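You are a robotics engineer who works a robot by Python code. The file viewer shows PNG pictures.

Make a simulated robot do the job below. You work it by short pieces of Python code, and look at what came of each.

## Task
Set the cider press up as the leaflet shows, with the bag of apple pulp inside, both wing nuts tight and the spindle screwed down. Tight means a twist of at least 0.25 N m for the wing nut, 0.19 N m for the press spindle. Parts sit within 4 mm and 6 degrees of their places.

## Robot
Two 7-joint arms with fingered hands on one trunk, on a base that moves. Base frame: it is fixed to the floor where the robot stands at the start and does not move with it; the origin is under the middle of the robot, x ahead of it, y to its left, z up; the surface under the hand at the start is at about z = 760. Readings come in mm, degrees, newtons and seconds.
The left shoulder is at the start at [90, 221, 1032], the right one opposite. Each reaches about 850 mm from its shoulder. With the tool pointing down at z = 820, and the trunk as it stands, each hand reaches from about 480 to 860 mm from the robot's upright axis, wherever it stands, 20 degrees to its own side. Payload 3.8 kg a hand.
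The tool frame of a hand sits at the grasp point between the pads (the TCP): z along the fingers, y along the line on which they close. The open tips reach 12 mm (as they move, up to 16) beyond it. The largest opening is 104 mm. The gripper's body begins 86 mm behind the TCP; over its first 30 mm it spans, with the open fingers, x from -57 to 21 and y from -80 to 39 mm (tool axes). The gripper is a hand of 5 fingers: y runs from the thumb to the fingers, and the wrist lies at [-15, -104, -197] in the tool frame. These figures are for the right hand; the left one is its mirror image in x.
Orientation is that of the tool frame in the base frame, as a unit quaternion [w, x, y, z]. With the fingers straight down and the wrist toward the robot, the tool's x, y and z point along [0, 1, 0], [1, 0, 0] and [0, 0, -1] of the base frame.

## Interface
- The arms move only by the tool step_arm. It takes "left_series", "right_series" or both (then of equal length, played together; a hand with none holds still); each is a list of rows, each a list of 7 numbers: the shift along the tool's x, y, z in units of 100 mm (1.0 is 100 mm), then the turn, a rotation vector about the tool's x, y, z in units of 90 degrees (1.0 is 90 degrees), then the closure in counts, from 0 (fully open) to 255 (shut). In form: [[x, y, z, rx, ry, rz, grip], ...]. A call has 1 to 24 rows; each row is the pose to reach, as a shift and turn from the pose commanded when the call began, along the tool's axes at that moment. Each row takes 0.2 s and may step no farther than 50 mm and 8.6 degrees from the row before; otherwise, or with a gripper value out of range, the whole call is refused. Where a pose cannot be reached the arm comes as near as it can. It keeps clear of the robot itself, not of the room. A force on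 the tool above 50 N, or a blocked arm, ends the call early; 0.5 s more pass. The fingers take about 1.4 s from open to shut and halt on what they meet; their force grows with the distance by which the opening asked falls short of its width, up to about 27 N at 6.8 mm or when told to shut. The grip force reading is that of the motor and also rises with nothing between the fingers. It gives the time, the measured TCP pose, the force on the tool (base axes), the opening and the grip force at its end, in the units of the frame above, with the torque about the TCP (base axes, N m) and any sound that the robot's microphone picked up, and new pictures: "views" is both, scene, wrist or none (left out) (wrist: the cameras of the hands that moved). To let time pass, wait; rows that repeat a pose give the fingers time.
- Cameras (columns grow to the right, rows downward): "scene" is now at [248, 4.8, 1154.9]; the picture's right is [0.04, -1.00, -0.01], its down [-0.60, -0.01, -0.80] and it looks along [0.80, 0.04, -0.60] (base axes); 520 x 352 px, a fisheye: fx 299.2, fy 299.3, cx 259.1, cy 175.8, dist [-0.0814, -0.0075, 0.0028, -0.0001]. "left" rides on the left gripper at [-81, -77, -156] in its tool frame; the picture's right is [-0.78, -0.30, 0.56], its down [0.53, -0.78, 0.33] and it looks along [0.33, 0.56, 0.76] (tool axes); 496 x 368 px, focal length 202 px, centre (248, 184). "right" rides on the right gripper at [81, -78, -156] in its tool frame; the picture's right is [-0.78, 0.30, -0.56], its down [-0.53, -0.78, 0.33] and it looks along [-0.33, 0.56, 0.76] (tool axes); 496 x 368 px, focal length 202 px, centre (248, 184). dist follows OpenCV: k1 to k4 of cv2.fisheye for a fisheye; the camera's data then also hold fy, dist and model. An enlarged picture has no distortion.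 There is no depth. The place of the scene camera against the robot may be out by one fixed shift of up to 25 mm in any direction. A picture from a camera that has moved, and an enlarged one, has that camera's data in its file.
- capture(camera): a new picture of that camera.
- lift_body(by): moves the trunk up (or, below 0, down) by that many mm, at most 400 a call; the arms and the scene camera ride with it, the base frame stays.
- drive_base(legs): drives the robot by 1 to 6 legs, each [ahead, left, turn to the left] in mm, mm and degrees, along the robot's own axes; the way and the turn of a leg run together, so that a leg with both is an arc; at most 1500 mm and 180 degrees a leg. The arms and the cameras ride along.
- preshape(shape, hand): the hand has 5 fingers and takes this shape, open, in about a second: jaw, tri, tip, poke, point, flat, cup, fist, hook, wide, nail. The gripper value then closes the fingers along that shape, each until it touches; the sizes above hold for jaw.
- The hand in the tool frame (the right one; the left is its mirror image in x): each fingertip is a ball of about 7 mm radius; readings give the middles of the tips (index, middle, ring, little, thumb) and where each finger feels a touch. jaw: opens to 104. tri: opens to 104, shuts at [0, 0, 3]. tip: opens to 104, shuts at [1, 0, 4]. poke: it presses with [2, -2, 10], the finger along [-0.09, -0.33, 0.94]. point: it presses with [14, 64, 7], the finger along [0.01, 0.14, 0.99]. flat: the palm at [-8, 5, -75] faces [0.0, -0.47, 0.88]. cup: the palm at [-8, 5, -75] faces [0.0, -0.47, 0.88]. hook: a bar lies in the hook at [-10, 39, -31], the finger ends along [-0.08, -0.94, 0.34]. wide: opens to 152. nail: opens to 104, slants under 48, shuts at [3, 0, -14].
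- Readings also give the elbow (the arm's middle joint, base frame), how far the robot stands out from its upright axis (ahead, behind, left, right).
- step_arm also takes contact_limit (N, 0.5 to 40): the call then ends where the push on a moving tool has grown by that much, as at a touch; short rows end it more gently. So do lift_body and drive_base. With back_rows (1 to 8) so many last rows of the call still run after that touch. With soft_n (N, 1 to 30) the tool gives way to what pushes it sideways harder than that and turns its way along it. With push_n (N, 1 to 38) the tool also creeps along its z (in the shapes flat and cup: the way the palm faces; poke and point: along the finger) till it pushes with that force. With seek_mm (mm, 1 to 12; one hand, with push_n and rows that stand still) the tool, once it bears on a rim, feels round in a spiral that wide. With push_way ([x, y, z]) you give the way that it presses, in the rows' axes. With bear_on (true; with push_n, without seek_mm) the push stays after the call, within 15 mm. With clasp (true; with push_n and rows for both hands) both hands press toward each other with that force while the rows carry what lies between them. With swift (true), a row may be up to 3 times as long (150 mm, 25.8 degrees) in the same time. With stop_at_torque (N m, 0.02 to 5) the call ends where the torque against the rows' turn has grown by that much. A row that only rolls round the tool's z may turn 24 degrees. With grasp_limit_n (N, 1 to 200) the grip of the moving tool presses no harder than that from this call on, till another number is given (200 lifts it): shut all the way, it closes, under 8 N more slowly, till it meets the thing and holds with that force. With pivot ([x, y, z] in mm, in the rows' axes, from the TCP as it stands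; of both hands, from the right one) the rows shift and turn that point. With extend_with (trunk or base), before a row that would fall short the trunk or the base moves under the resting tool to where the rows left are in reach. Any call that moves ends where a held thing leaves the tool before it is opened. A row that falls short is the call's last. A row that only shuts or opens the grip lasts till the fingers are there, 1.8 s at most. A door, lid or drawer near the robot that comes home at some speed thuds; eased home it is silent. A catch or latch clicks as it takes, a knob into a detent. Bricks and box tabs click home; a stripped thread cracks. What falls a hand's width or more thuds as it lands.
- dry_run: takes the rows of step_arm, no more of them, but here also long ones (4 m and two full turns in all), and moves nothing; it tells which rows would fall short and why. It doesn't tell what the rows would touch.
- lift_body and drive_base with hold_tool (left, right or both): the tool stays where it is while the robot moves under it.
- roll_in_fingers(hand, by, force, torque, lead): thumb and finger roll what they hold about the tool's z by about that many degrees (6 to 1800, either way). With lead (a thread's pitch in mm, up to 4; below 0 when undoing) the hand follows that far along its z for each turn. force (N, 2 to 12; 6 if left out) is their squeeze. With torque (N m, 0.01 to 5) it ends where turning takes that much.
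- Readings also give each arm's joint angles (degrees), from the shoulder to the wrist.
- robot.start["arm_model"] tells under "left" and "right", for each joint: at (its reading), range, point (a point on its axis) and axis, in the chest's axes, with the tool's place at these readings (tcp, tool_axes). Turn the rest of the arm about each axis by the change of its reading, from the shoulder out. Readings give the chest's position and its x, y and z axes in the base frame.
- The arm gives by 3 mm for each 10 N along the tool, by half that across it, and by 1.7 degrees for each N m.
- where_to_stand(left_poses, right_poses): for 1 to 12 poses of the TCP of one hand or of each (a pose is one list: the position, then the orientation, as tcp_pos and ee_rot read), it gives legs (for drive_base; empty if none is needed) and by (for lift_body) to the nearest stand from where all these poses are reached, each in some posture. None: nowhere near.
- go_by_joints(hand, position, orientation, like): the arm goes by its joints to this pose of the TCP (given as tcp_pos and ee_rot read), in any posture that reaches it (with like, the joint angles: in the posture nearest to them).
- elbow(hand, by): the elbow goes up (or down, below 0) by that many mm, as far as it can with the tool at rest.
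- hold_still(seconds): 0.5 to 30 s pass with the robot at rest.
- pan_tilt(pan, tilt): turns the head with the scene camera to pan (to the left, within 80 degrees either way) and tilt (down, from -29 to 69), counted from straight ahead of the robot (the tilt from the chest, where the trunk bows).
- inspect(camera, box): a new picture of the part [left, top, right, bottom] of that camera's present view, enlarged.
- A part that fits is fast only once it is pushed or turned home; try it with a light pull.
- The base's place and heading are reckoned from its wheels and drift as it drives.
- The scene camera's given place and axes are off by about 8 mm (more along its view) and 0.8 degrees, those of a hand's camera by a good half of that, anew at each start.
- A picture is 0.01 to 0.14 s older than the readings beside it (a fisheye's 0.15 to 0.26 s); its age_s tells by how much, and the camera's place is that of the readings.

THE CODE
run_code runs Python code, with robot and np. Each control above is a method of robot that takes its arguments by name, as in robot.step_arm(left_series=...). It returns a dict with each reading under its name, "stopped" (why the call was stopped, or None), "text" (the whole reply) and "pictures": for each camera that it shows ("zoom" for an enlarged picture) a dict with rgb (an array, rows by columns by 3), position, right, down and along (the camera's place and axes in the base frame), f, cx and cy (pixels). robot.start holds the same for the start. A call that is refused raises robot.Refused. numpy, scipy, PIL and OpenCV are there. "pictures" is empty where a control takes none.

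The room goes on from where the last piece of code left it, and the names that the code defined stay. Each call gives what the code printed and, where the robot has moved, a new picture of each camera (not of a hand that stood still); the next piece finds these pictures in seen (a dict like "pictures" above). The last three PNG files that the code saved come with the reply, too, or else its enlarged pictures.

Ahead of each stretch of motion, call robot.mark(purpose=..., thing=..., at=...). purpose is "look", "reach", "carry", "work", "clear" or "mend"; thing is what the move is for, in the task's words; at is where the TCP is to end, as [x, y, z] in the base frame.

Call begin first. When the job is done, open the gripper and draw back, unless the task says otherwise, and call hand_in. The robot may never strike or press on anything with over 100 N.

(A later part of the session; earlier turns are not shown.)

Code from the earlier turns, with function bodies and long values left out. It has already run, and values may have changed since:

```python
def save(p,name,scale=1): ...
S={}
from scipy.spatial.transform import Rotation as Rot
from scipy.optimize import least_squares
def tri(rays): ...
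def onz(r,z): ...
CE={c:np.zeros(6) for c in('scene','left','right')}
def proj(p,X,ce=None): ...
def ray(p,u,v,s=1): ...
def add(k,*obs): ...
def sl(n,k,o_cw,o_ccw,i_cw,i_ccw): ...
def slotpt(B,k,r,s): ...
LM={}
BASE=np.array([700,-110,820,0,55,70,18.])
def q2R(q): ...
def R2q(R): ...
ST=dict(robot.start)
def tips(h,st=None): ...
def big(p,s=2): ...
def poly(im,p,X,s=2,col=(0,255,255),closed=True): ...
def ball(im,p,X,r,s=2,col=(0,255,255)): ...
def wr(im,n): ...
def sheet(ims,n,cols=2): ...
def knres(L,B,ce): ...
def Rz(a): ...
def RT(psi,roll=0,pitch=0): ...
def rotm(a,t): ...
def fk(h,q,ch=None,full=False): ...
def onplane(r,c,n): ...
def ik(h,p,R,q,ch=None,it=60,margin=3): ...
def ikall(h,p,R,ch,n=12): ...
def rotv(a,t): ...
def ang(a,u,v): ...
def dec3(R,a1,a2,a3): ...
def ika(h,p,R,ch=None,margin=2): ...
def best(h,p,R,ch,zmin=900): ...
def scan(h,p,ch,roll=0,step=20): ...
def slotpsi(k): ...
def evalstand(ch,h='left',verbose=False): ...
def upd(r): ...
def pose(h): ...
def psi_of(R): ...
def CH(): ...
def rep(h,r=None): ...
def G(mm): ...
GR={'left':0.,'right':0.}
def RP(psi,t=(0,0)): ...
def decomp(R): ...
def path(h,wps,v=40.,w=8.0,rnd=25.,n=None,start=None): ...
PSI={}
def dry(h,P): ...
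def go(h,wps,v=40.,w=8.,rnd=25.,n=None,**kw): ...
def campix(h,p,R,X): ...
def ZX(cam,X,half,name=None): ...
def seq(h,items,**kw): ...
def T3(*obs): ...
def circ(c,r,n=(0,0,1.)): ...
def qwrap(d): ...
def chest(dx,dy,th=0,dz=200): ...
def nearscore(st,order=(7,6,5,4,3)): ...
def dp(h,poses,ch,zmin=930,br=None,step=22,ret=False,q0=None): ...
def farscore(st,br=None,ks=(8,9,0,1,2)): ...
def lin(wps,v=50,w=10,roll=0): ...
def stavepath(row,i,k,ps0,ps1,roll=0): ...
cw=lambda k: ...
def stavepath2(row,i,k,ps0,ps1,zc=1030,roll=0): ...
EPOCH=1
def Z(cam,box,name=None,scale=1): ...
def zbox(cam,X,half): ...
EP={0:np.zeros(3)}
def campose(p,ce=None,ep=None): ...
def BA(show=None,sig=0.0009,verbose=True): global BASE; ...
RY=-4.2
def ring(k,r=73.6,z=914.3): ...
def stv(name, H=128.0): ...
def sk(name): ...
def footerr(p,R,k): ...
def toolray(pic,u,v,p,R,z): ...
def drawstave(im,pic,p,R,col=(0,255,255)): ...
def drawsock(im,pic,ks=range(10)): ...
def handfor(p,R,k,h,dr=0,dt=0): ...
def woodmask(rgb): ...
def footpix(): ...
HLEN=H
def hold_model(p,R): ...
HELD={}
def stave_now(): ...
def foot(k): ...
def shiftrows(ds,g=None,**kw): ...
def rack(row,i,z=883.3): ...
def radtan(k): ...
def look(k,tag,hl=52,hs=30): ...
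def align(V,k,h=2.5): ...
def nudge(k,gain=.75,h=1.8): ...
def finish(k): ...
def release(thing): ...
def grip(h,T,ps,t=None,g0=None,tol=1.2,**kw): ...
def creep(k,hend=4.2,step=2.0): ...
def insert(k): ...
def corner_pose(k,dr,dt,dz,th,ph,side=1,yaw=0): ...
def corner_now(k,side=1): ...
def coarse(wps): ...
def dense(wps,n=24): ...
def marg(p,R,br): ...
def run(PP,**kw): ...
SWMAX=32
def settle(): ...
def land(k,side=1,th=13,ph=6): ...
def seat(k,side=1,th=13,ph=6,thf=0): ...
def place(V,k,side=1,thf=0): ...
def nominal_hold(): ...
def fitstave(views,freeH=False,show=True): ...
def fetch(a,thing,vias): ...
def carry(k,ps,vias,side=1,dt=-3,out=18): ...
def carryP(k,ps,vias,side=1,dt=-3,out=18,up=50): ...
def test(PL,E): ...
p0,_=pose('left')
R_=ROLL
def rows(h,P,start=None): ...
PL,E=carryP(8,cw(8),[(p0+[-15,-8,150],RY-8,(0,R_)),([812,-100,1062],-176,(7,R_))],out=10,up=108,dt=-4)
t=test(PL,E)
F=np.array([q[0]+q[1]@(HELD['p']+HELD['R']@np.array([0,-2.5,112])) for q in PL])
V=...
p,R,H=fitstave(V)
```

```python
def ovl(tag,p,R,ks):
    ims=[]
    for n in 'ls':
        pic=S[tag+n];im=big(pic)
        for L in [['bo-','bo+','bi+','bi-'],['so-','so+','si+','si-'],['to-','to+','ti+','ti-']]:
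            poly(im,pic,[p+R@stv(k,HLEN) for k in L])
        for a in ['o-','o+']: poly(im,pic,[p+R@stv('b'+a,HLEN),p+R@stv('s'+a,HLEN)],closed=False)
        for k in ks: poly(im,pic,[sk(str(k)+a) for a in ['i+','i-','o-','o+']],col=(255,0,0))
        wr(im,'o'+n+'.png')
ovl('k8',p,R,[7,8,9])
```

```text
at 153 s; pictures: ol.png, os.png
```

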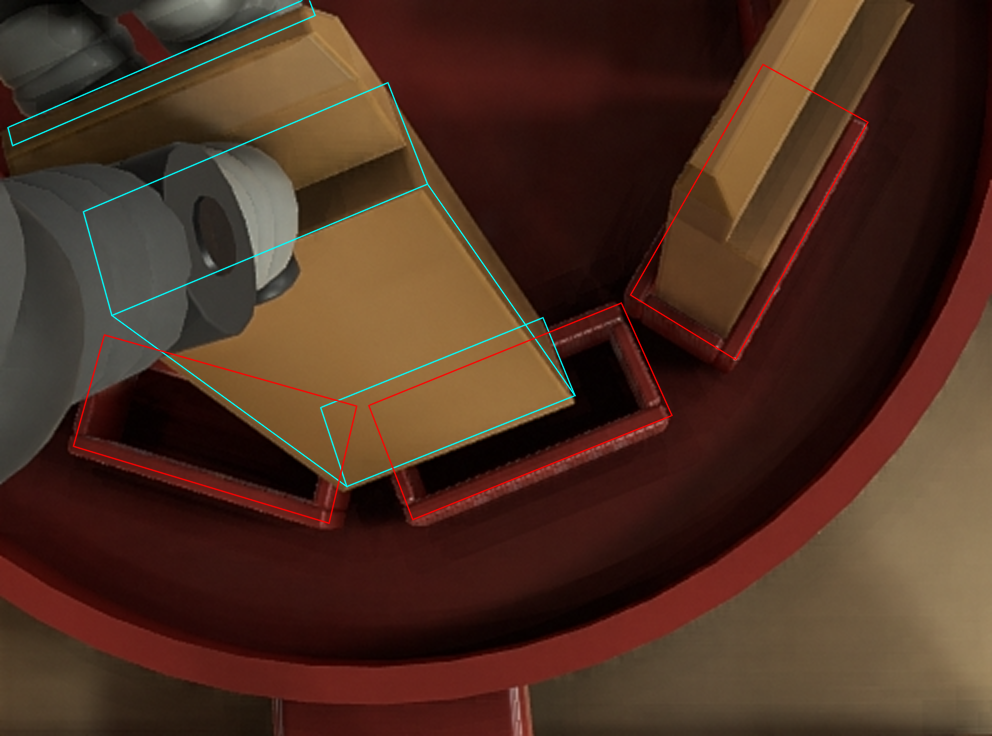

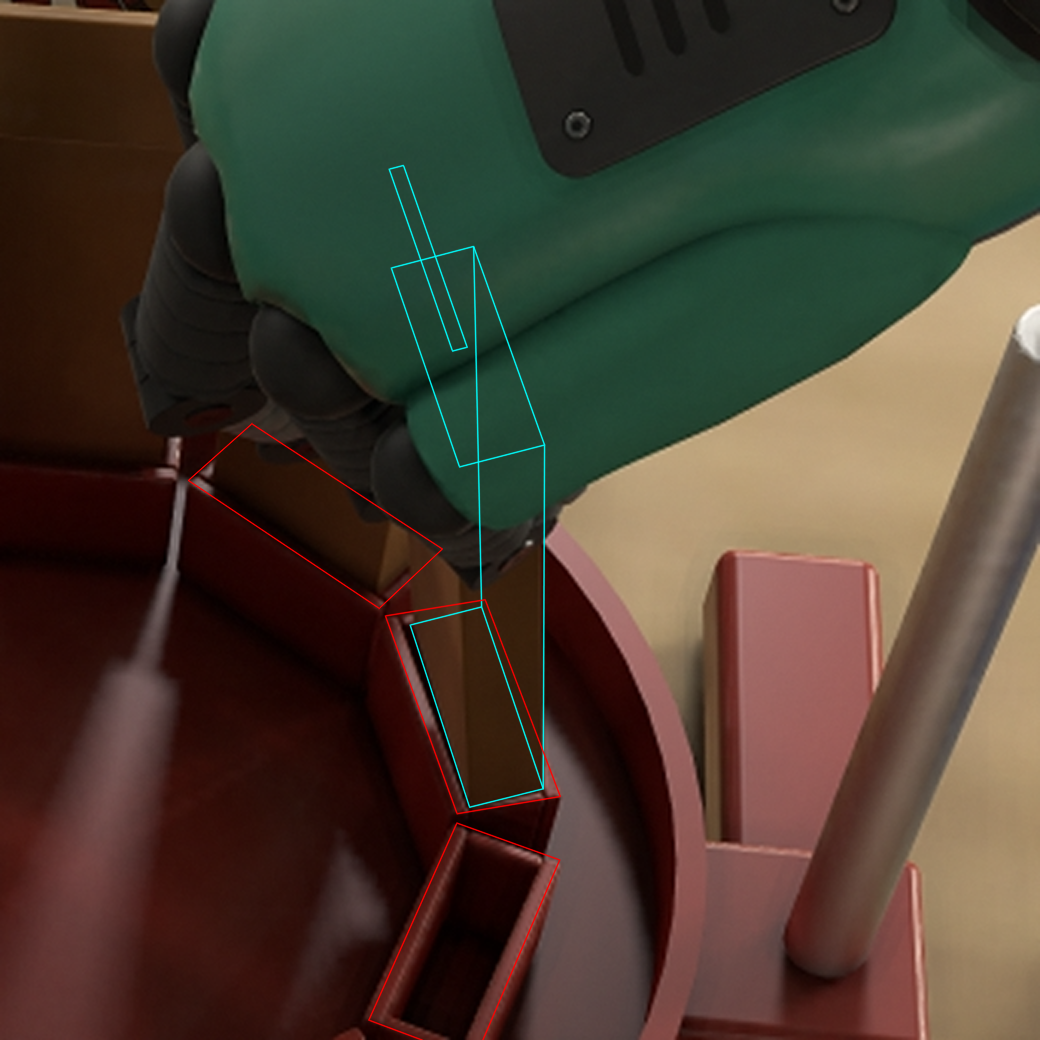

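```python
robot.mark(purpose='carry',thing='stave 5',at=[float(x) for x in ring(8)])
ok=place(V,8,thf=2);print(ok)
```

```text
stave in tool: off [-2.74 -0.75  3.47] rot [0.66 0.95 0.32] rms 1.18 max 4.3
corner [-3.3  -8.14  8.52]
left t 155.2 p [ 763.4 -214.5  936.7] psi 104.4 tilt [ 12.03 -22.35] F [0.0, 0.9, 1.6] T [0.0, 0.0, 0.02] open 0.0 gf 10.0 q [101.3, 18.0, -121.3, 93.2, 88.8, -92.1, -150.3] stop: stopped in row 7 (left hand): the force on the tool changed by as much as was asked; the commanded pose now lies on the row's line, as far along as the tool got
    left_touch: [[-7.2, 2.5, 4.0], [10.3, 3.3, 4.5], -, -, [-0.7, -3.4, 2.3]] | left joints allow a turn about the tool's z of: [50.0, -330.0] | stops so far: 1 | stopped in row 7 (left hand): the force on the tool changed by as much as was asked; the commanded pose now lies on the row's line, as far along as the tool got
corner [ 3.74  5.34 -1.6 ]
left t 158.5 p [ 778.3 -230.4  916.3] psi 106.3 tilt [  1.5  -16.16] F [-0.5, 0.1, 0.7] T [0.0, 0.04, -0.01] open 0.7 gf 10.0 q [94.0, 8.0, -120.1, 71.1, 94.4, -100.2, -164.6] stop: stopped in row 11 (left hand): the force on the tool changed by as much as was asked; the commanded pose now lies on the row's line, as far along as the tool got
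    left_touch: [[-7.6, 2.2, 3.8], [8.6, 3.1, 2.6], -, -, [-0.7, -4.4, 3.1]] | left joints allow a turn about the tool's z of: [10.0, -330.0] | stops so far: 1 | stopped in row 11 (left hand): the force on the tool changed by as much as was asked; the commanded pose now lies on the row's line, as far along as the tool got
corner [  1.71   3.21 -23.38]
True
at 158 s; pictures: scene, left
```

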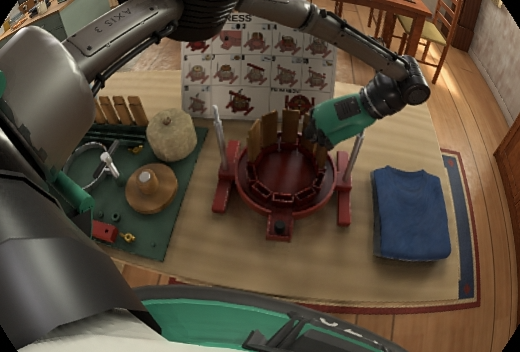

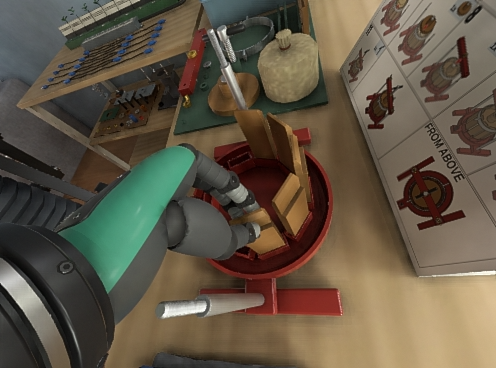

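```python
look(8,'k8b',hl=60,hs=40)
p,R=stave_now();print(p,decomp(R))
```

```text
[ 781.23 -230.42  912.91] (np.float64(105.95120706970636), array([ 2.17, -0.22]))
at 158 s; pictures: a.png, b.png
```

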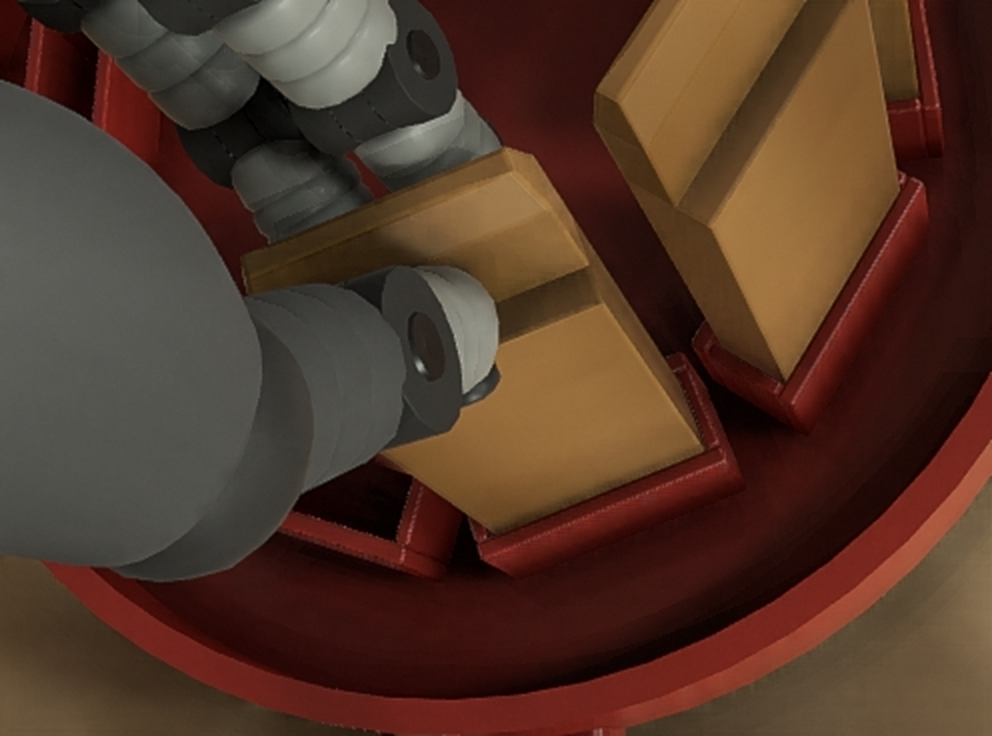

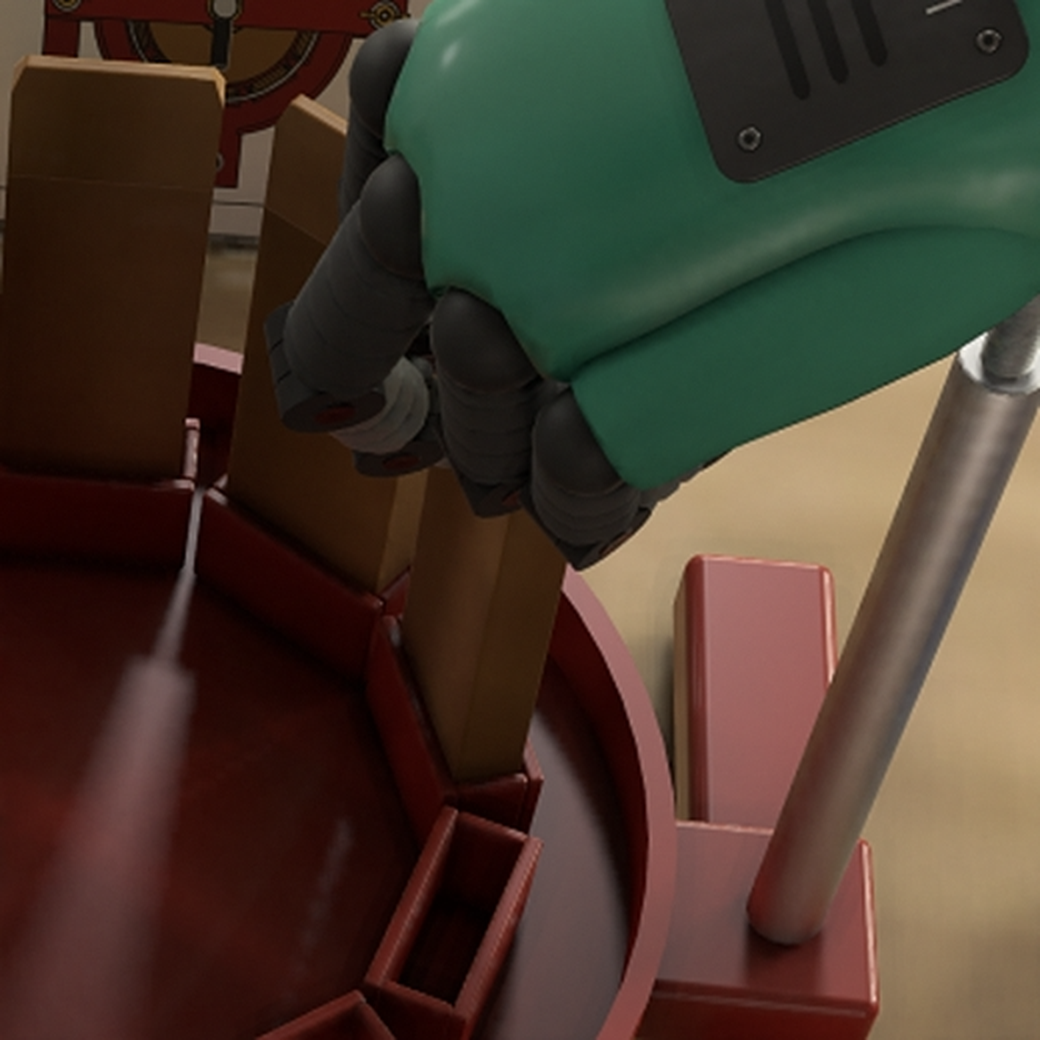

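```python
print({k:ST[k] for k in ST if 'base' in k or 'chest' in k})
ROLL=0
p0,R0=pose('left');ps,t=decomp(R0)
PL=path('left',[(p0+[0,0,55],None,t),(np.array([825,-150,1020.]),-185,(0,0)),(np.array([925,50,1005.]),-11.8,(0,0),G(26))],v=42,rnd=22)
print(len(PL));dry('left',PL);print(PSI,GR,G(26))
```

```text
{'chest position': [273.2, -149.2, 1258.5], 'chest axes': [[0.9221, -0.3845, -0.044], [0.3849, 0.923, 0.0001], [0.0406, -0.017, 0.999]]}
46
dry left 24 left hand would fall short: row 23, 24 (row 23: the arm is stretched; short by 10.0 mm and 167.0 degrees; another posture of the arm reaches the last pose; with extend_with the robot looks for a place from which the rows are in reach) | left fingertips at the last pose, as now bent (base frame): [[933.0, 57.0, 1002.0], [915.0, 57.0, 998.0], [882.0, 43.0, 1059.0], [869.0, 41.0, 1061.0], [925.0, 40.0, 1001.0]]
{'left': np.float64(-253.38425032525183)} {'left': 255.0, 'right': 0.0} 191.25
at 158 s; pictures: scene
```

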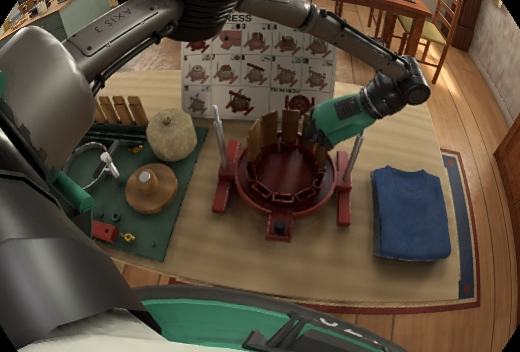

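```python
import types
gl=set()
for n,f in list(globals().items()):
    if isinstance(f,types.FunctionType) and f.__globals__ is globals():
        def names(c):
            s=set(c.co_names)
            for k in c.co_consts:
                if isinstance(k,types.CodeType): s|=names(k)
            return s
        gl|={x for x in names(f.__code__) if x in globals() and not isinstance(globals()[x],(types.FunctionType,types.ModuleType))}
print(sorted(gl))
```

```text
['AM', 'BASE', 'CAMT', 'CE', 'CH0', 'EP', 'EPOCH', 'EXTRA', 'GR', 'HELD', 'HLEN', 'KN', 'LM', 'LOG', 'OBS', 'PH', 'PSI', 'R0', 'ROLL', 'RY', 'Rot', 'S', 'SCK', 'SL', 'ST', 'SW', 'SWMAX', 'T', 'bl', 'ch', 'r_', 'rng', 'robot', 'x']
at 158 s; pictures: none, as the robot has not moved
```

```python
R0=np.array([[0,1,0],[1,0,0],[0,0,-1.]])
p0,Rh=pose('left');ps,t=decomp(Rh);print(ps,t)
PL=path('left',[(p0+[0,0,55],None,t),(np.array([825,-150,1020.]),-185,(0,0)),(np.array([915,50,1005.]),-11.8,(0,0),G(26))],v=42,rnd=22)
print(len(PL),SWMAX);dry('left',PL);print(ST['text'])
```

```text
106.48932205843225 [  1.53 -16.16]
33 32
dry left 24 every row is in reach | left fingertips at the last pose, as now bent (base frame): [[918.0, 39.0, 999.0], [923.0, 57.0, 1000.0], [914.0, 75.0, 1068.0], [916.0, 87.0, 1073.0], [904.0, 52.0, 1000.0]]
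time_s: 158.5
left_tcp_pos: [778.3, -230.4, 916.3]
left_ee_rot: [0.141, -0.142, 0.98, 0.007]
left_force: [-0.5, 0.1, 0.7]
left_ft_torque: [0.0, 0.04, -0.01]
left_opening: 0.7
left_grip_force: 10.0
left_shape: tri
left_fingertips: [[-8.6, 6.9, 3.8], [8.7, 8.0, 3.1], [23.7, -4.5, -64.9], [36.4, -6.3, -69.6], [-0.2, -10.2, 2.8]]
left_touch: [[-7.6, 2.2, 3.8], [8.6, 3.1, 2.6], -, -, [-0.7, -4.4, 3.1]]
left_joint angles: [94.0, 8.0, -120.1, 71.1, 94.4, -100.2, -164.6]
left_elbow: [671.5, -59.0, 1248.9]
right_tcp_pos: [525.6, -687.2, 1190.6]
right_ee_rot: [-0.092, 0.76, 0.603, 0.222]
right_force: [0.5, -0.5, -0.3]
right_ft_torque: [0.0, -0.01, -0.01]
right_opening: 0.1
right_grip_force: 0.1
right_shape: poke
right_fingertips: [[2.4, 0.3, 2.9], [-8.9, -3.7, -47.2], [-25.2, -7.0, -56.7], [-37.2, -8.4, -62.1], [6.1, -3.6, -41.6]]
right_joint angles: [169.3, 108.0, -137.9, 105.3, -76.4, 76.1, -172.7]
right_elbow: [120.5, -634.0, 1184.6]
left joints allow a turn about the tool's z of: [10.0, -330.0]
trunk travel left (down, up): [-330.0, 126.0]
robot x, y, heading: [288.1, -154.2, -22.6]
stands out: [544.0, 331.0, 357.0, 568.0]
chest position: [273.2, -149.2, 1258.5]
chest axes: [[0.9221, -0.3845, -0.044], [0.3849, 0.923, 0.0001], [0.0406, -0.017, 0.999]]
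head pan, tilt: [27.9, 54.0]
stops so far: 1
stopped in row 11 (left hand): the force on the tool changed by as much as was asked; the commanded pose now lies on the row's line, as far along as the tool got
at 158 s; pictures: scene
```

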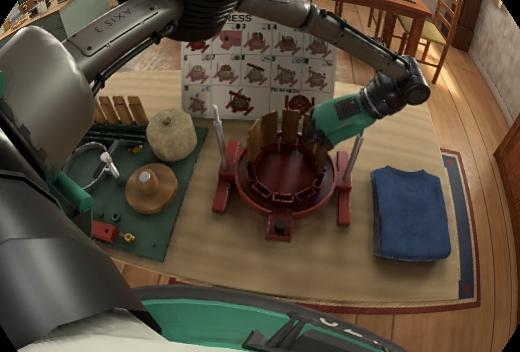

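```python
release('stave 5')
p0,Rh=pose('left');ps,t=decomp(Rh)
PL=path('left',[(p0+[0,0,55],None,t),(np.array([825,-150,1020.]),-185,(0,0)),(np.array([915,50,1010.]),-13,(0,0),G(26))],v=42,w=8.4,rnd=22)
print(len(PL))
robot.mark(purpose='reach',thing='stave 6',at=[915,50,1010])
r=run({'left':PL})
```

```text
left t 160.2 p [ 778.2 -230.3  916.2] psi 106.3 tilt [  1.5  -16.16] F [-0.5, 0.2, -0.1] T [-0.02, -0.04, -0.04] open 24.8 gf 0.0 q [94.0, 8.0, -120.1, 71.1, 94.4, -100.2, -164.6] stop: None
    left_mean force: [-0.08, -0.23, 0.2] | right_mean force: [-0.01, 0.05, 0.16] | left joints allow a turn about the tool's z of: [10.0, -330.0] | stops so far: 1
31
left t 165.6 p [ 911.7   48.5 1007.7] psi -13.2 tilt [-0.04 -0.32] F [-0.4, -0.6, -0.7] T [0.01, 0.0, 0.0] open 24.8 gf 0.1 q [98.6, 84.9, -105.9, 104.6, 65.6, -49.3, 39.2] stop: None
    left joints allow a turn about the tool's z of: [140.0, -170.0] | stops so far: 1
at 166 s; pictures: scene, left
```

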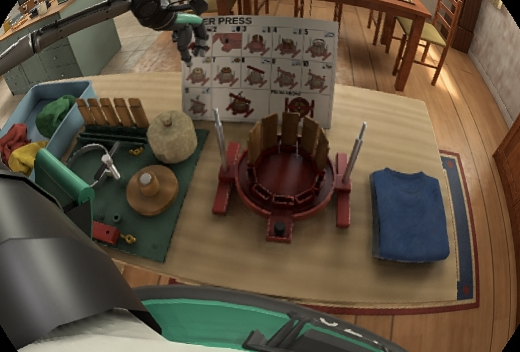

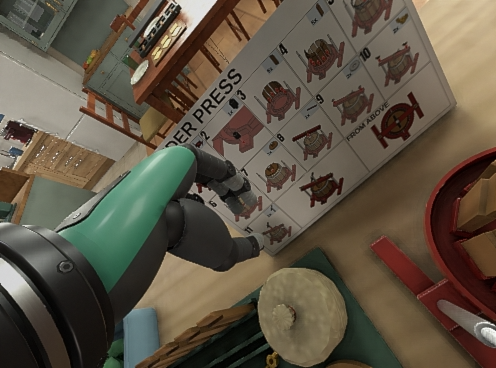

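```python
S['A2s']=ZX('scene',ring(5,r=0,z=850),62,'a.png');S['A2r']=ZX('scene',rack(1,2,860),50,'b.png')
def legto(x,y,th):
    bx,by,bh=ST['robot x, y, heading'];d=Rz(-bh)[:2,:2]@np.array([x-bx,y-by]);dt=th-bh;a=np.radians(dt)/2
    v=Rz(-dt/2)[:2,:2]@d/np.sinc(a/np.pi);return [float(v[0]),float(v[1]),float(dt)]
lg=legto(280,-70,-15);print(lg)
robot.mark(purpose='reach',thing='stave 6',at=[872,215,1008])
r=upd(robot.drive_base(legs=[lg]));print(r['text'])
```

```text
[-34.82815789142041, 77.15406574863937, 7.600000000000001]
time_s: 167.5
left_tcp_pos: [870.9, 214.7, 1009.6]
left_ee_rot: [0.001, 0.739, 0.674, -0.001]
left_force: [0.0, 0.2, -0.4]
left_ft_torque: [0.02, -0.03, -0.02]
left_opening: 24.8
left_grip_force: 0.1
left_shape: tri
left_fingertips: [[-9.2, 20.8, 3.9], [9.5, 19.2, 2.5], [25.0, -7.1, -54.5], [35.4, -7.1, -62.2], [-0.1, -21.6, 2.6]]
left_joint angles: [98.6, 84.7, -105.8, 104.5, 65.3, -49.7, 39.8]
left_elbow: [485.6, 398.0, 1259.6]
right_tcp_pos: [583.4, -563.5, 1192.1]
right_ee_rot: [-0.107, 0.719, 0.652, 0.216]
right_force: [0.4, -0.2, 0.1]
right_ft_torque: [0.04, 0.0, 0.0]
right_opening: 0.1
right_grip_force: 0.0
right_shape: poke
right_fingertips: [[2.4, 0.3, 2.9], [-8.9, -3.7, -47.2], [-25.2, -7.0, -56.7], [-37.2, -8.4, -62.1], [6.1, -3.6, -41.6]]
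right_joint angles: [168.9, 108.5, -138.3, 105.6, -76.8, 75.7, -172.9]
right_elbow: [173.8, -564.0, 1187.1]
trunk travel left (down, up): [-335.0, 121.0]
robot x, y, heading: [277.7, -67.7, -15.1]
stands out: [554.0, 365.0, 570.0, 568.0]
chest position: [261.4, -65.0, 1264.0]
chest axes: [[0.9647, -0.2602, -0.0402], [0.2605, 0.9655, 0.0006], [0.0387, -0.011, 0.9992]]
head pan, tilt: [27.9, 54.0]
stops so far: 1
at 167 s; pictures: scene, right, left, a.png, b.png
```

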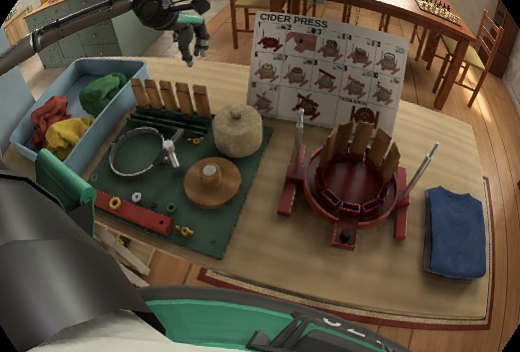

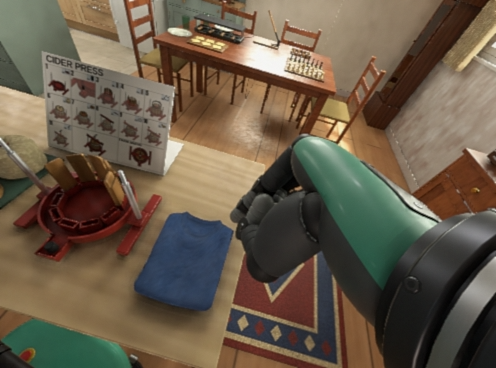

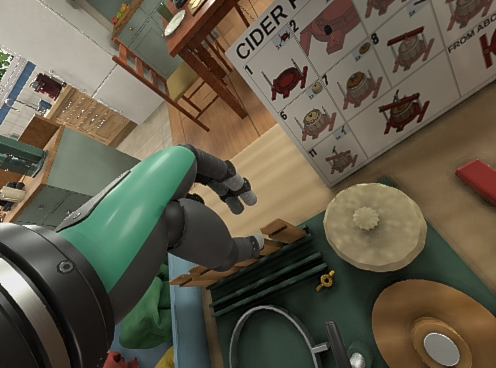

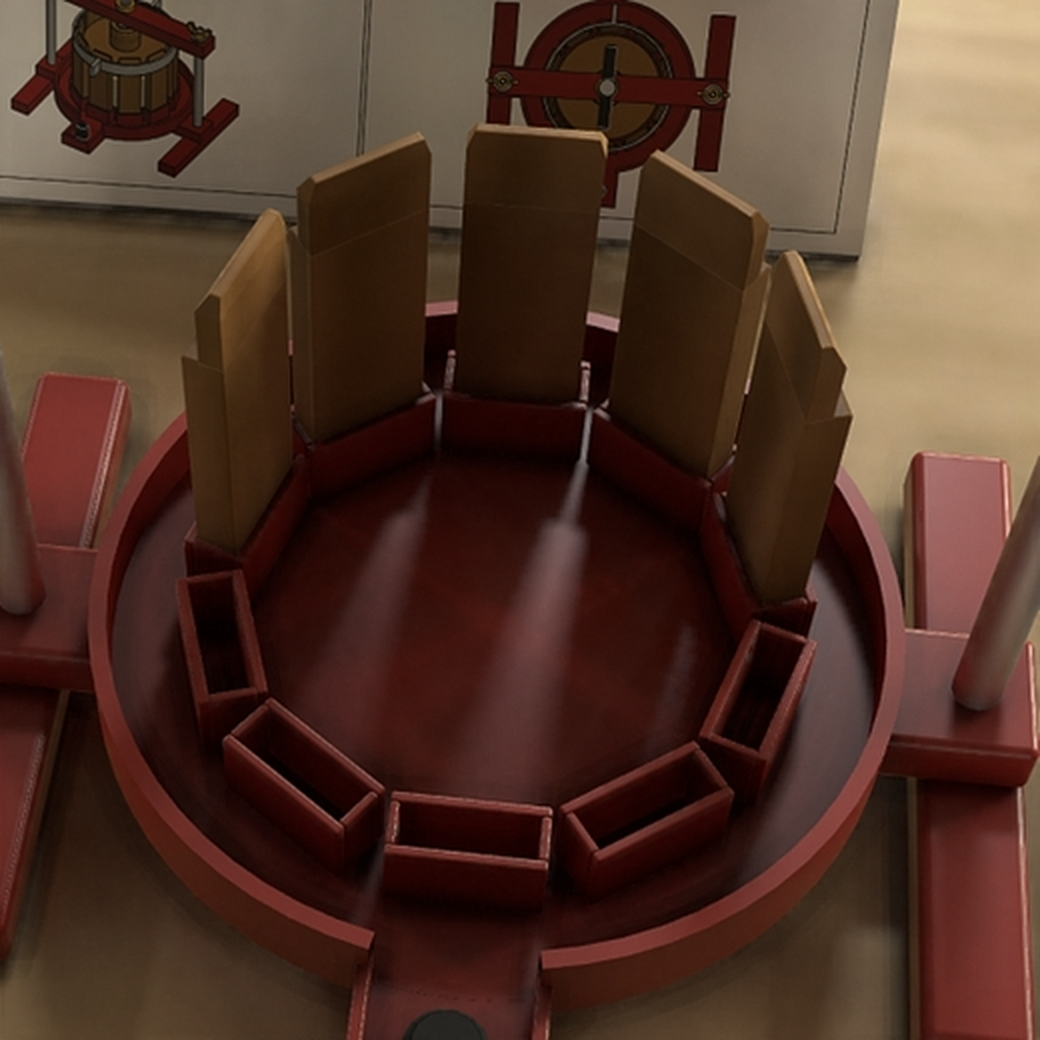

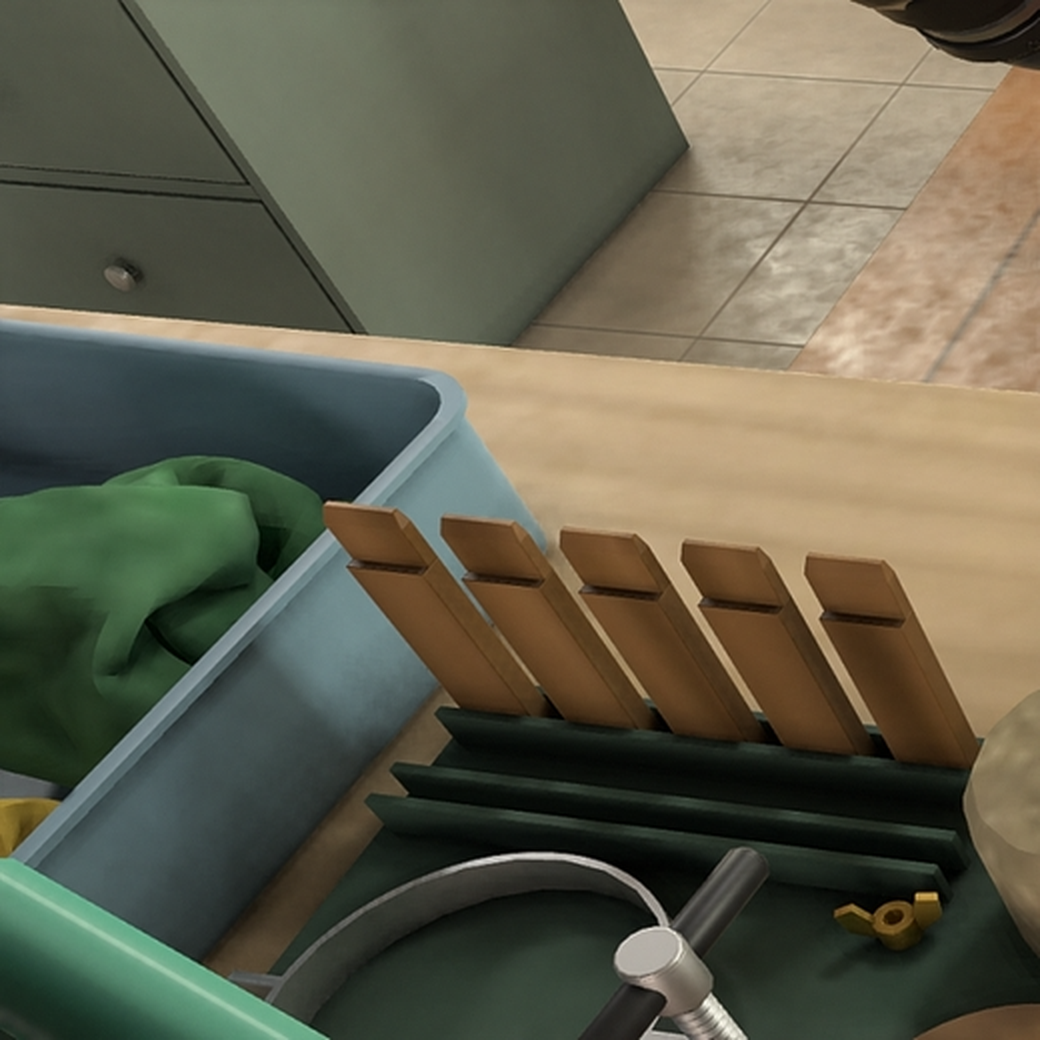

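```python
settle()
S['Bs']=ZX('scene',ring(5,r=0,z=850),62);S['Br']=ZX('scene',rack(1,2,860),50)
S['Bl']=ZX('left',rack(1,1,860),70)
im=big(S['Bs'])
for k in range(3,8): poly(im,S['Bs'],[sk(str(k)+a) for a in ['i+','i-','o-','o+']])
wr(im,'a.png')
def rackov(pic,name,idx=range(5),row=1):
    im=big(pic)
    for i in idx:
        p=rack(row,i);R=RT(RY)
        for L in [['so-','so+','si+','si-'],['to-','to+','ti+','ti-']]: poly(im,pic,[p+R@stv(k,HLEN) for k in L])
    wr(im,name)
rackov(S['Br'],'b.png');rackov(S['Bl'],'c.png')
print(EP,EPOCH); print(LM.keys())
```

```text
{0: array([1.49, 0.75, 0.01])} 1
dict_keys(['beamholeR', 'nutA', 'plug', 'plate', 'spindle', 'nutB', 'knot', 'spouthole', 'postLtop', 'postLsh', 'pegN', 'pegW', 'washA', 'beamnut', 'beamc1', 'beamc2', 'matFR', 'matNR', 'blkLn', 'F1shR', 'F1shL', 'F1tR', 'F1tL', 'F1shRb', 'F1tenRf', 'B1tR', 'B1tL', 'B1shR', 'F2tR', 'F2tL', 'B2tR', 'B2tL', 'F2shR', 'rail', 'F3tR', 'F4tR', 'B3tR', 'B4tR', 'F5tR', 'B5tR', 'lugR', 'postRsh', 'postRtop', 'plugtop3', 'plugH'])
at 168 s; pictures: scene, a.png, b.png, c.png
```

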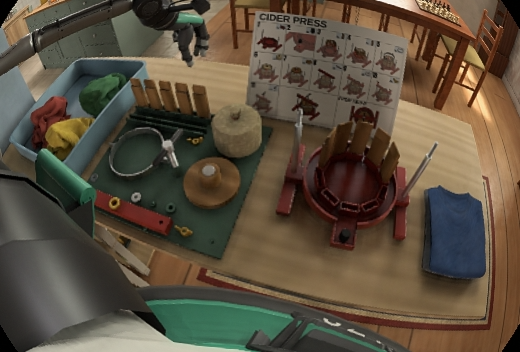

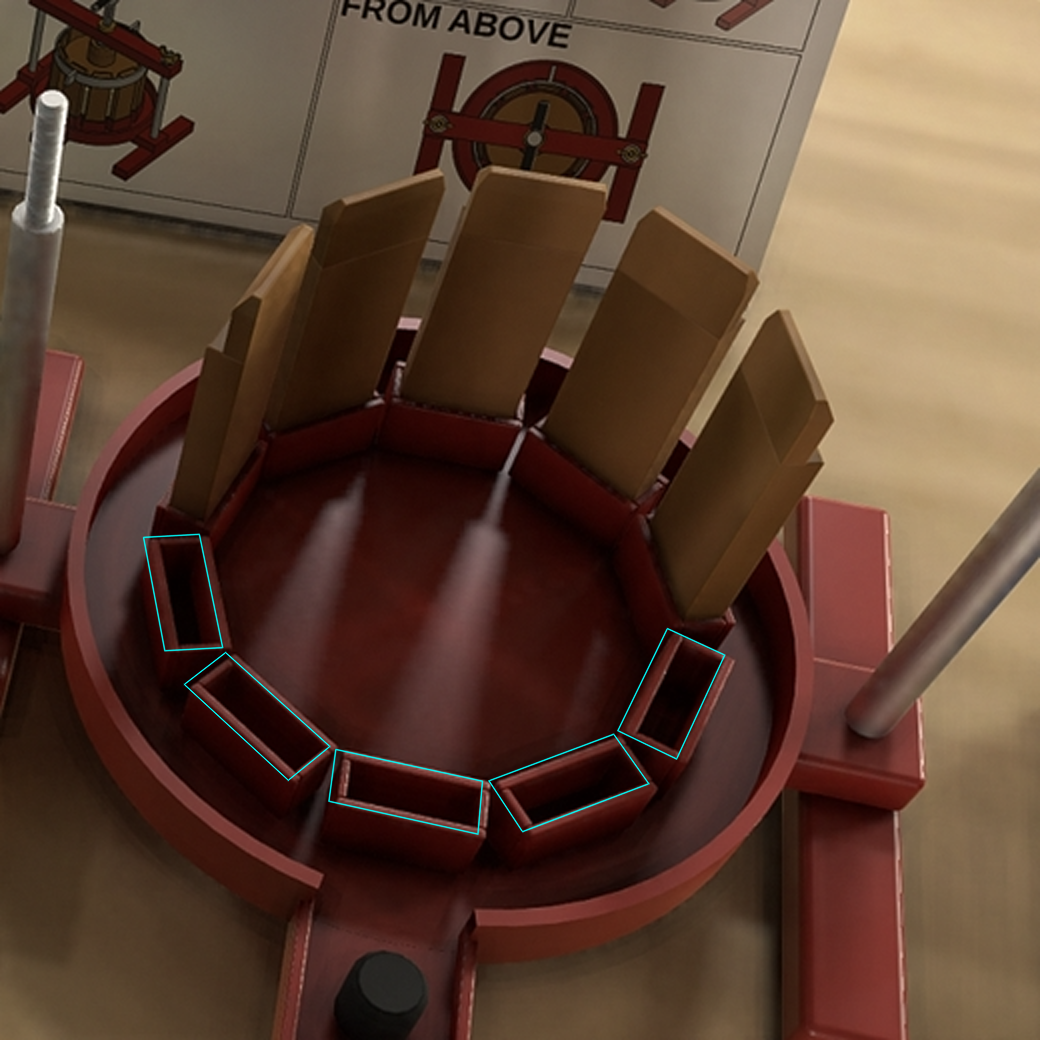

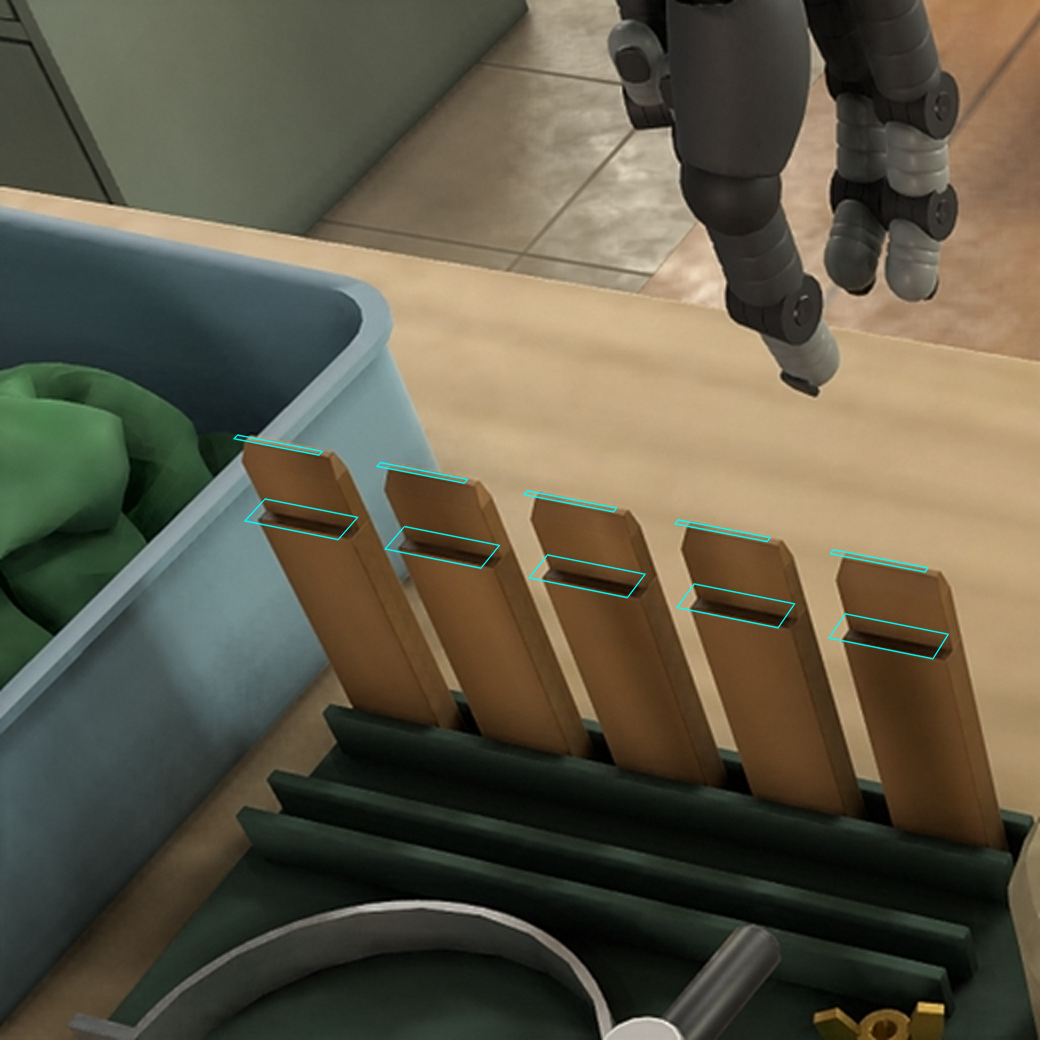

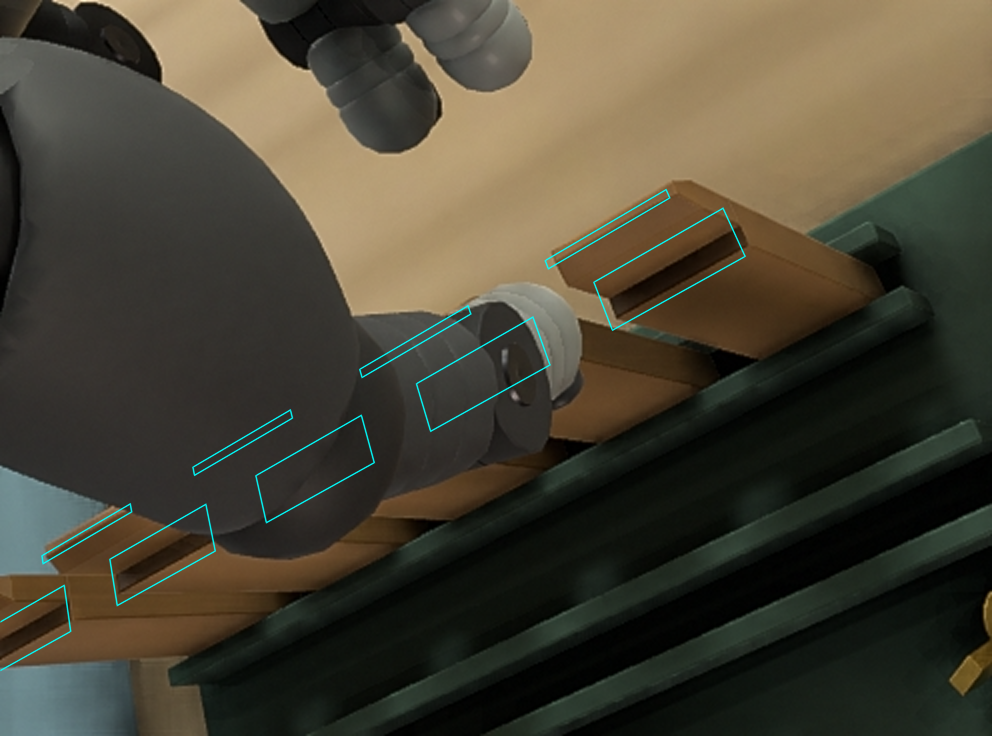

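```python
RK0=np.array([850.6,246.3,0.])
def rack(row,i,z=883.3):
    u=np.array([np.cos(np.radians(RY)),np.sin(np.radians(RY)),0]);v=np.array([-u[1],u[0],0])
    return RK0+[0,0,z]+v*53.6*i+u*54.6*row
def rk(i,name): return rack(1,i)+RT(RY)@stv(name,HLEN)
def xf(d,X):
    C=np.array([700,0,0.]);return (np.array(X)-C)@Rz(np.degrees(d[2])).T+C+[d[0],d[1],0]
def regfit(obs):
    def f(x):
        r=[]
        for j,(pic,L) in enumerate(obs):
            dd=x[3+6*j:9+6*j];r+=[dd[:3]/.6,dd[3:]/.0012]
            X=xf(x,np.array([a for a,_ in L]));uv=np.array([b for _,b in L])/2
            r.append(((proj(pic,X,CE[pic['cam']]+dd)-uv)/1.0).ravel())
        return np.concatenate(r)
    o=least_squares(f,np.zeros(3+6*len(obs)),x_scale=np.r_[1,1,.002,np.tile([1,1,1,.002,.002,.002],len(obs))])
    print('shift',o.x[:2],np.degrees(o.x[2]),'rms %.2f max %.1f'%(np.sqrt(np.mean(o.fun**2)),np.abs(o.fun).max()));return o.x[:3]
for n in ['3o-','3i-','3i+','3o+','5i-','5i+','5o+','5o-','7i+','7o+','7o-','7i-']: print(n,proj(S['Bs'],sk(n))*2)
for n in ['so-','so+','ti-','ti+']: print(n,proj(S['Br'],rk(0,n))*2,proj(S['Bl'],rk(0,n))*2,proj(S['A2r'],rk(0,n))*2,proj(S['A2r'],rk(4,n))*2)
for n in ['3o-','3i+','5i-','5o+','7o+','7i-']: print(n,proj(S['A2s'],sk(n))*2)
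```

```text
3o- [143.57 537.35]
3i- [199.37 534.34]
3i+ [222.69 647.64]
3o+ [164.78 650.78]
5i- [335.83 749.43]
5i+ [482.52 781.18]
5o+ [477.92 834.15]
5o- [328.95 801.27]
7i+ [667.36 628.57]
7o+ [724.77 655.05]
7o- [676.64 758.99]
7i- [617.86 730.69]
so- [932.92 658.83] [745.13 256.45] [896.4  627.63] [418.44 576.16]
so+ [829.04 638.01] [612.45 330.22] [814.25 618.79] [341.8  567.91]
ti- [927.83 567.95] [666.13 189.63] [879.89 558.09] [393.36 508.06]
ti+ [833.11 549.72] [545.22 260.53] [805.05 550.39] [323.63 500.89]
3o- [177.57 578.55]
3i+ [266.52 692.95]
5i- [392.54 792.82]
5o+ [549.18 869.11]
7o+ [816.29 639.74]
7i- [701.14 736.48]
at 168 s; pictures: none, as the robot has not moved
```

```python
RK0=RK0+Rz(RY)@[0,-1.7,0]
Ls=[(sk(n),uv) for n,uv in {'3o-':(148,540),'3i-':(207,538),'3i+':(230,652),'3o+':(170,655),'4i-':(232,657),'4i+':(337,750),'4o+':(296,786),'4o-':(189,688),'5i-':(341,752),'5i+':(490,784),'5o+':(486,839),'5o-':(334,806),'6i-':(496,783),'6i+':(622,736),'6o+':(656,788),'6o-':(527,838),'7i+':(676,633),'7o+':(734,660),'7o-':(686,764),'7i-':(625,736)}.items()]
Lr=[(rk(0,'so-'),(944,661)),(rk(0,'so+'),(839,639)),(rk(2,'so-'),(637,599)),(rk(2,'so+'),(540,580)),(rk(4,'so-'),(347,540)),(rk(4,'so+'),(255,522))]
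Ll=[(rk(0,'so-'),(748,247)),(rk(0,'so+'),(618,323)),(rk(0,'ti-'),(678,183)),(rk(0,'ti+'),(552,252))]
d=regfit([(S['Bs'],Ls+[]),(S['Br'],Lr),(S['Bl'],Ll)])
def rebase(d,olds):
    global BASE,RK0,RY,EPOCH
    BASE=BASE.copy();BASE[:3]=xf(d,BASE[:3]);BASE[3]+=d[2];RK0=xf(d,RK0);RY+=np.degrees(d[2])
    for k in LM: LM[k]=xf(d,LM[k])
    for e in list(EP): 
        v=Rz(np.degrees(d[2]))[:2,:2]@EP[e][:2]+d[:2];EP[e]=np.r_[v,EP[e][2]+d[2]]
    EP[EPOCH]=np.array(d);EPOCH+=1
    for n in olds: S[n]['ep']=EPOCH
rebase(d,['Bs','Br','Bl']);print(BASE,RY,rack(1,0))
rackov(S['Bl'],'c.png')
ch=CH()
for i,k in enumerate([7,6,5,4,3]):
    print(k,dp('left',stavepath(1,i,k,RY,slotpsi(k)),ch,br=-1))
```

```text
shift [-0.34 -0.9 ] -0.12392641417558531 rms 0.62 max 2.2
[ 759.1  -164.38  822.27   -0.04   67.32   84.83   20.89] -4.3239264141755855 [905.11 239.26 883.3 ]
7 (np.float64(9.446201537294456), None)
6 (np.float64(23.200061810391), None)
5 (np.float64(14.895822568383808), None)
4 (np.float64(14.059694612014237), None)
3 (np.float64(27.966545546572892), None)
at 168 s; pictures: c.png
```

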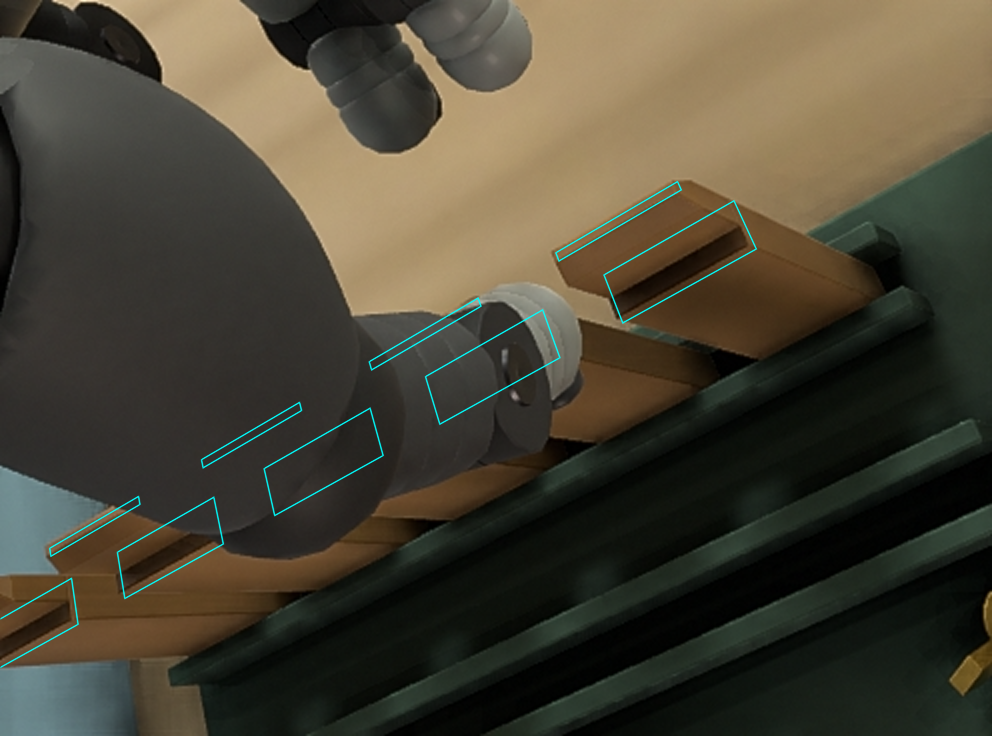

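```python
a=rack(1,0)
PL=path('left',[(a+[0,0,55],RY,(0,0)),(a+[0,0,2],RY,(0,0))],v=40,rnd=22)
r=dry('left',PL)
if 'every row' in r['text']:
    robot.mark(purpose='reach',thing='stave 6',at=[float(x) for x in a])
    r=run({'left':PL})
    if not r['stopped'] and np.linalg.norm(pose('left')[0]-a)<7:
        r=grip('left',a,RY,t=(0,0),g0=G(18),tol=1.5,grasp_limit_n=10)
        if ST['left_grip_force']<6: shiftrows([[0,0,0]],g=255.)
        print(ST['left_fingertips'])
        p0,_=pose('left')
        PL,E=carryP(7,slotpsi(7),[(p0+[-25,-25,135],RY+5,(0,0)),(np.array([685,-20,1025.]),45,(0,0))]);print(len(PL),test(PL,E))
```

```text
dry left 5 every row is in reach | left fingertips at the last pose, as now bent (base frame): [[926.0, 229.0, 881.0], [926.0, 247.0, 882.0], [900.0, 265.0, 940.0], [900.0, 276.0, 947.0], [884.0, 241.0, 882.0]]
left t 169.5 p [906.2 235.2 883.5] psi -4.5 tilt [-0.08  0.08] F [0.3, -0.1, 0.7] T [0.02, 0.0, -0.04] open 24.8 gf 0.0 q [83.6, 72.9, -109.7, 85.7, 60.6, -30.6, 45.0] stop: None
    left joints allow a turn about the tool's z of: [0.0, -120.0] | stops so far: 1
left t 171.8 p [906.  241.6 885.5] psi -4.5 tilt [-0.08  0.08] F [0.7, -1.1, 0.4] T [-0.01, -0.02, 0.0] open 1.5 gf 10.2 q [83.6, 73.4, -109.6, 85.4, 61.7, -30.2, 43.5] stop: None
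    left_mean force: [0.07, 0.09, 0.33] | left_touch: [[-9.3, 2.6, 4.1], [8.9, 3.3, 3.1], -, -, [0.2, -4.7, 2.6]] | right_mean force: [-0.1, 0.02, -0.1] | left joints allow a turn about the tool's z of: [0.0, -120.0] | stops so far: 1
[[-8.4, 6.7, 3.5], [9.4, 8.3, 4.0], [24.9, -6.8, -61.2], [35.8, -8.3, -67.3], [0.1, -9.6, 2.8]]
19 every row is in reach
at 172 s; pictures: scene, left
```

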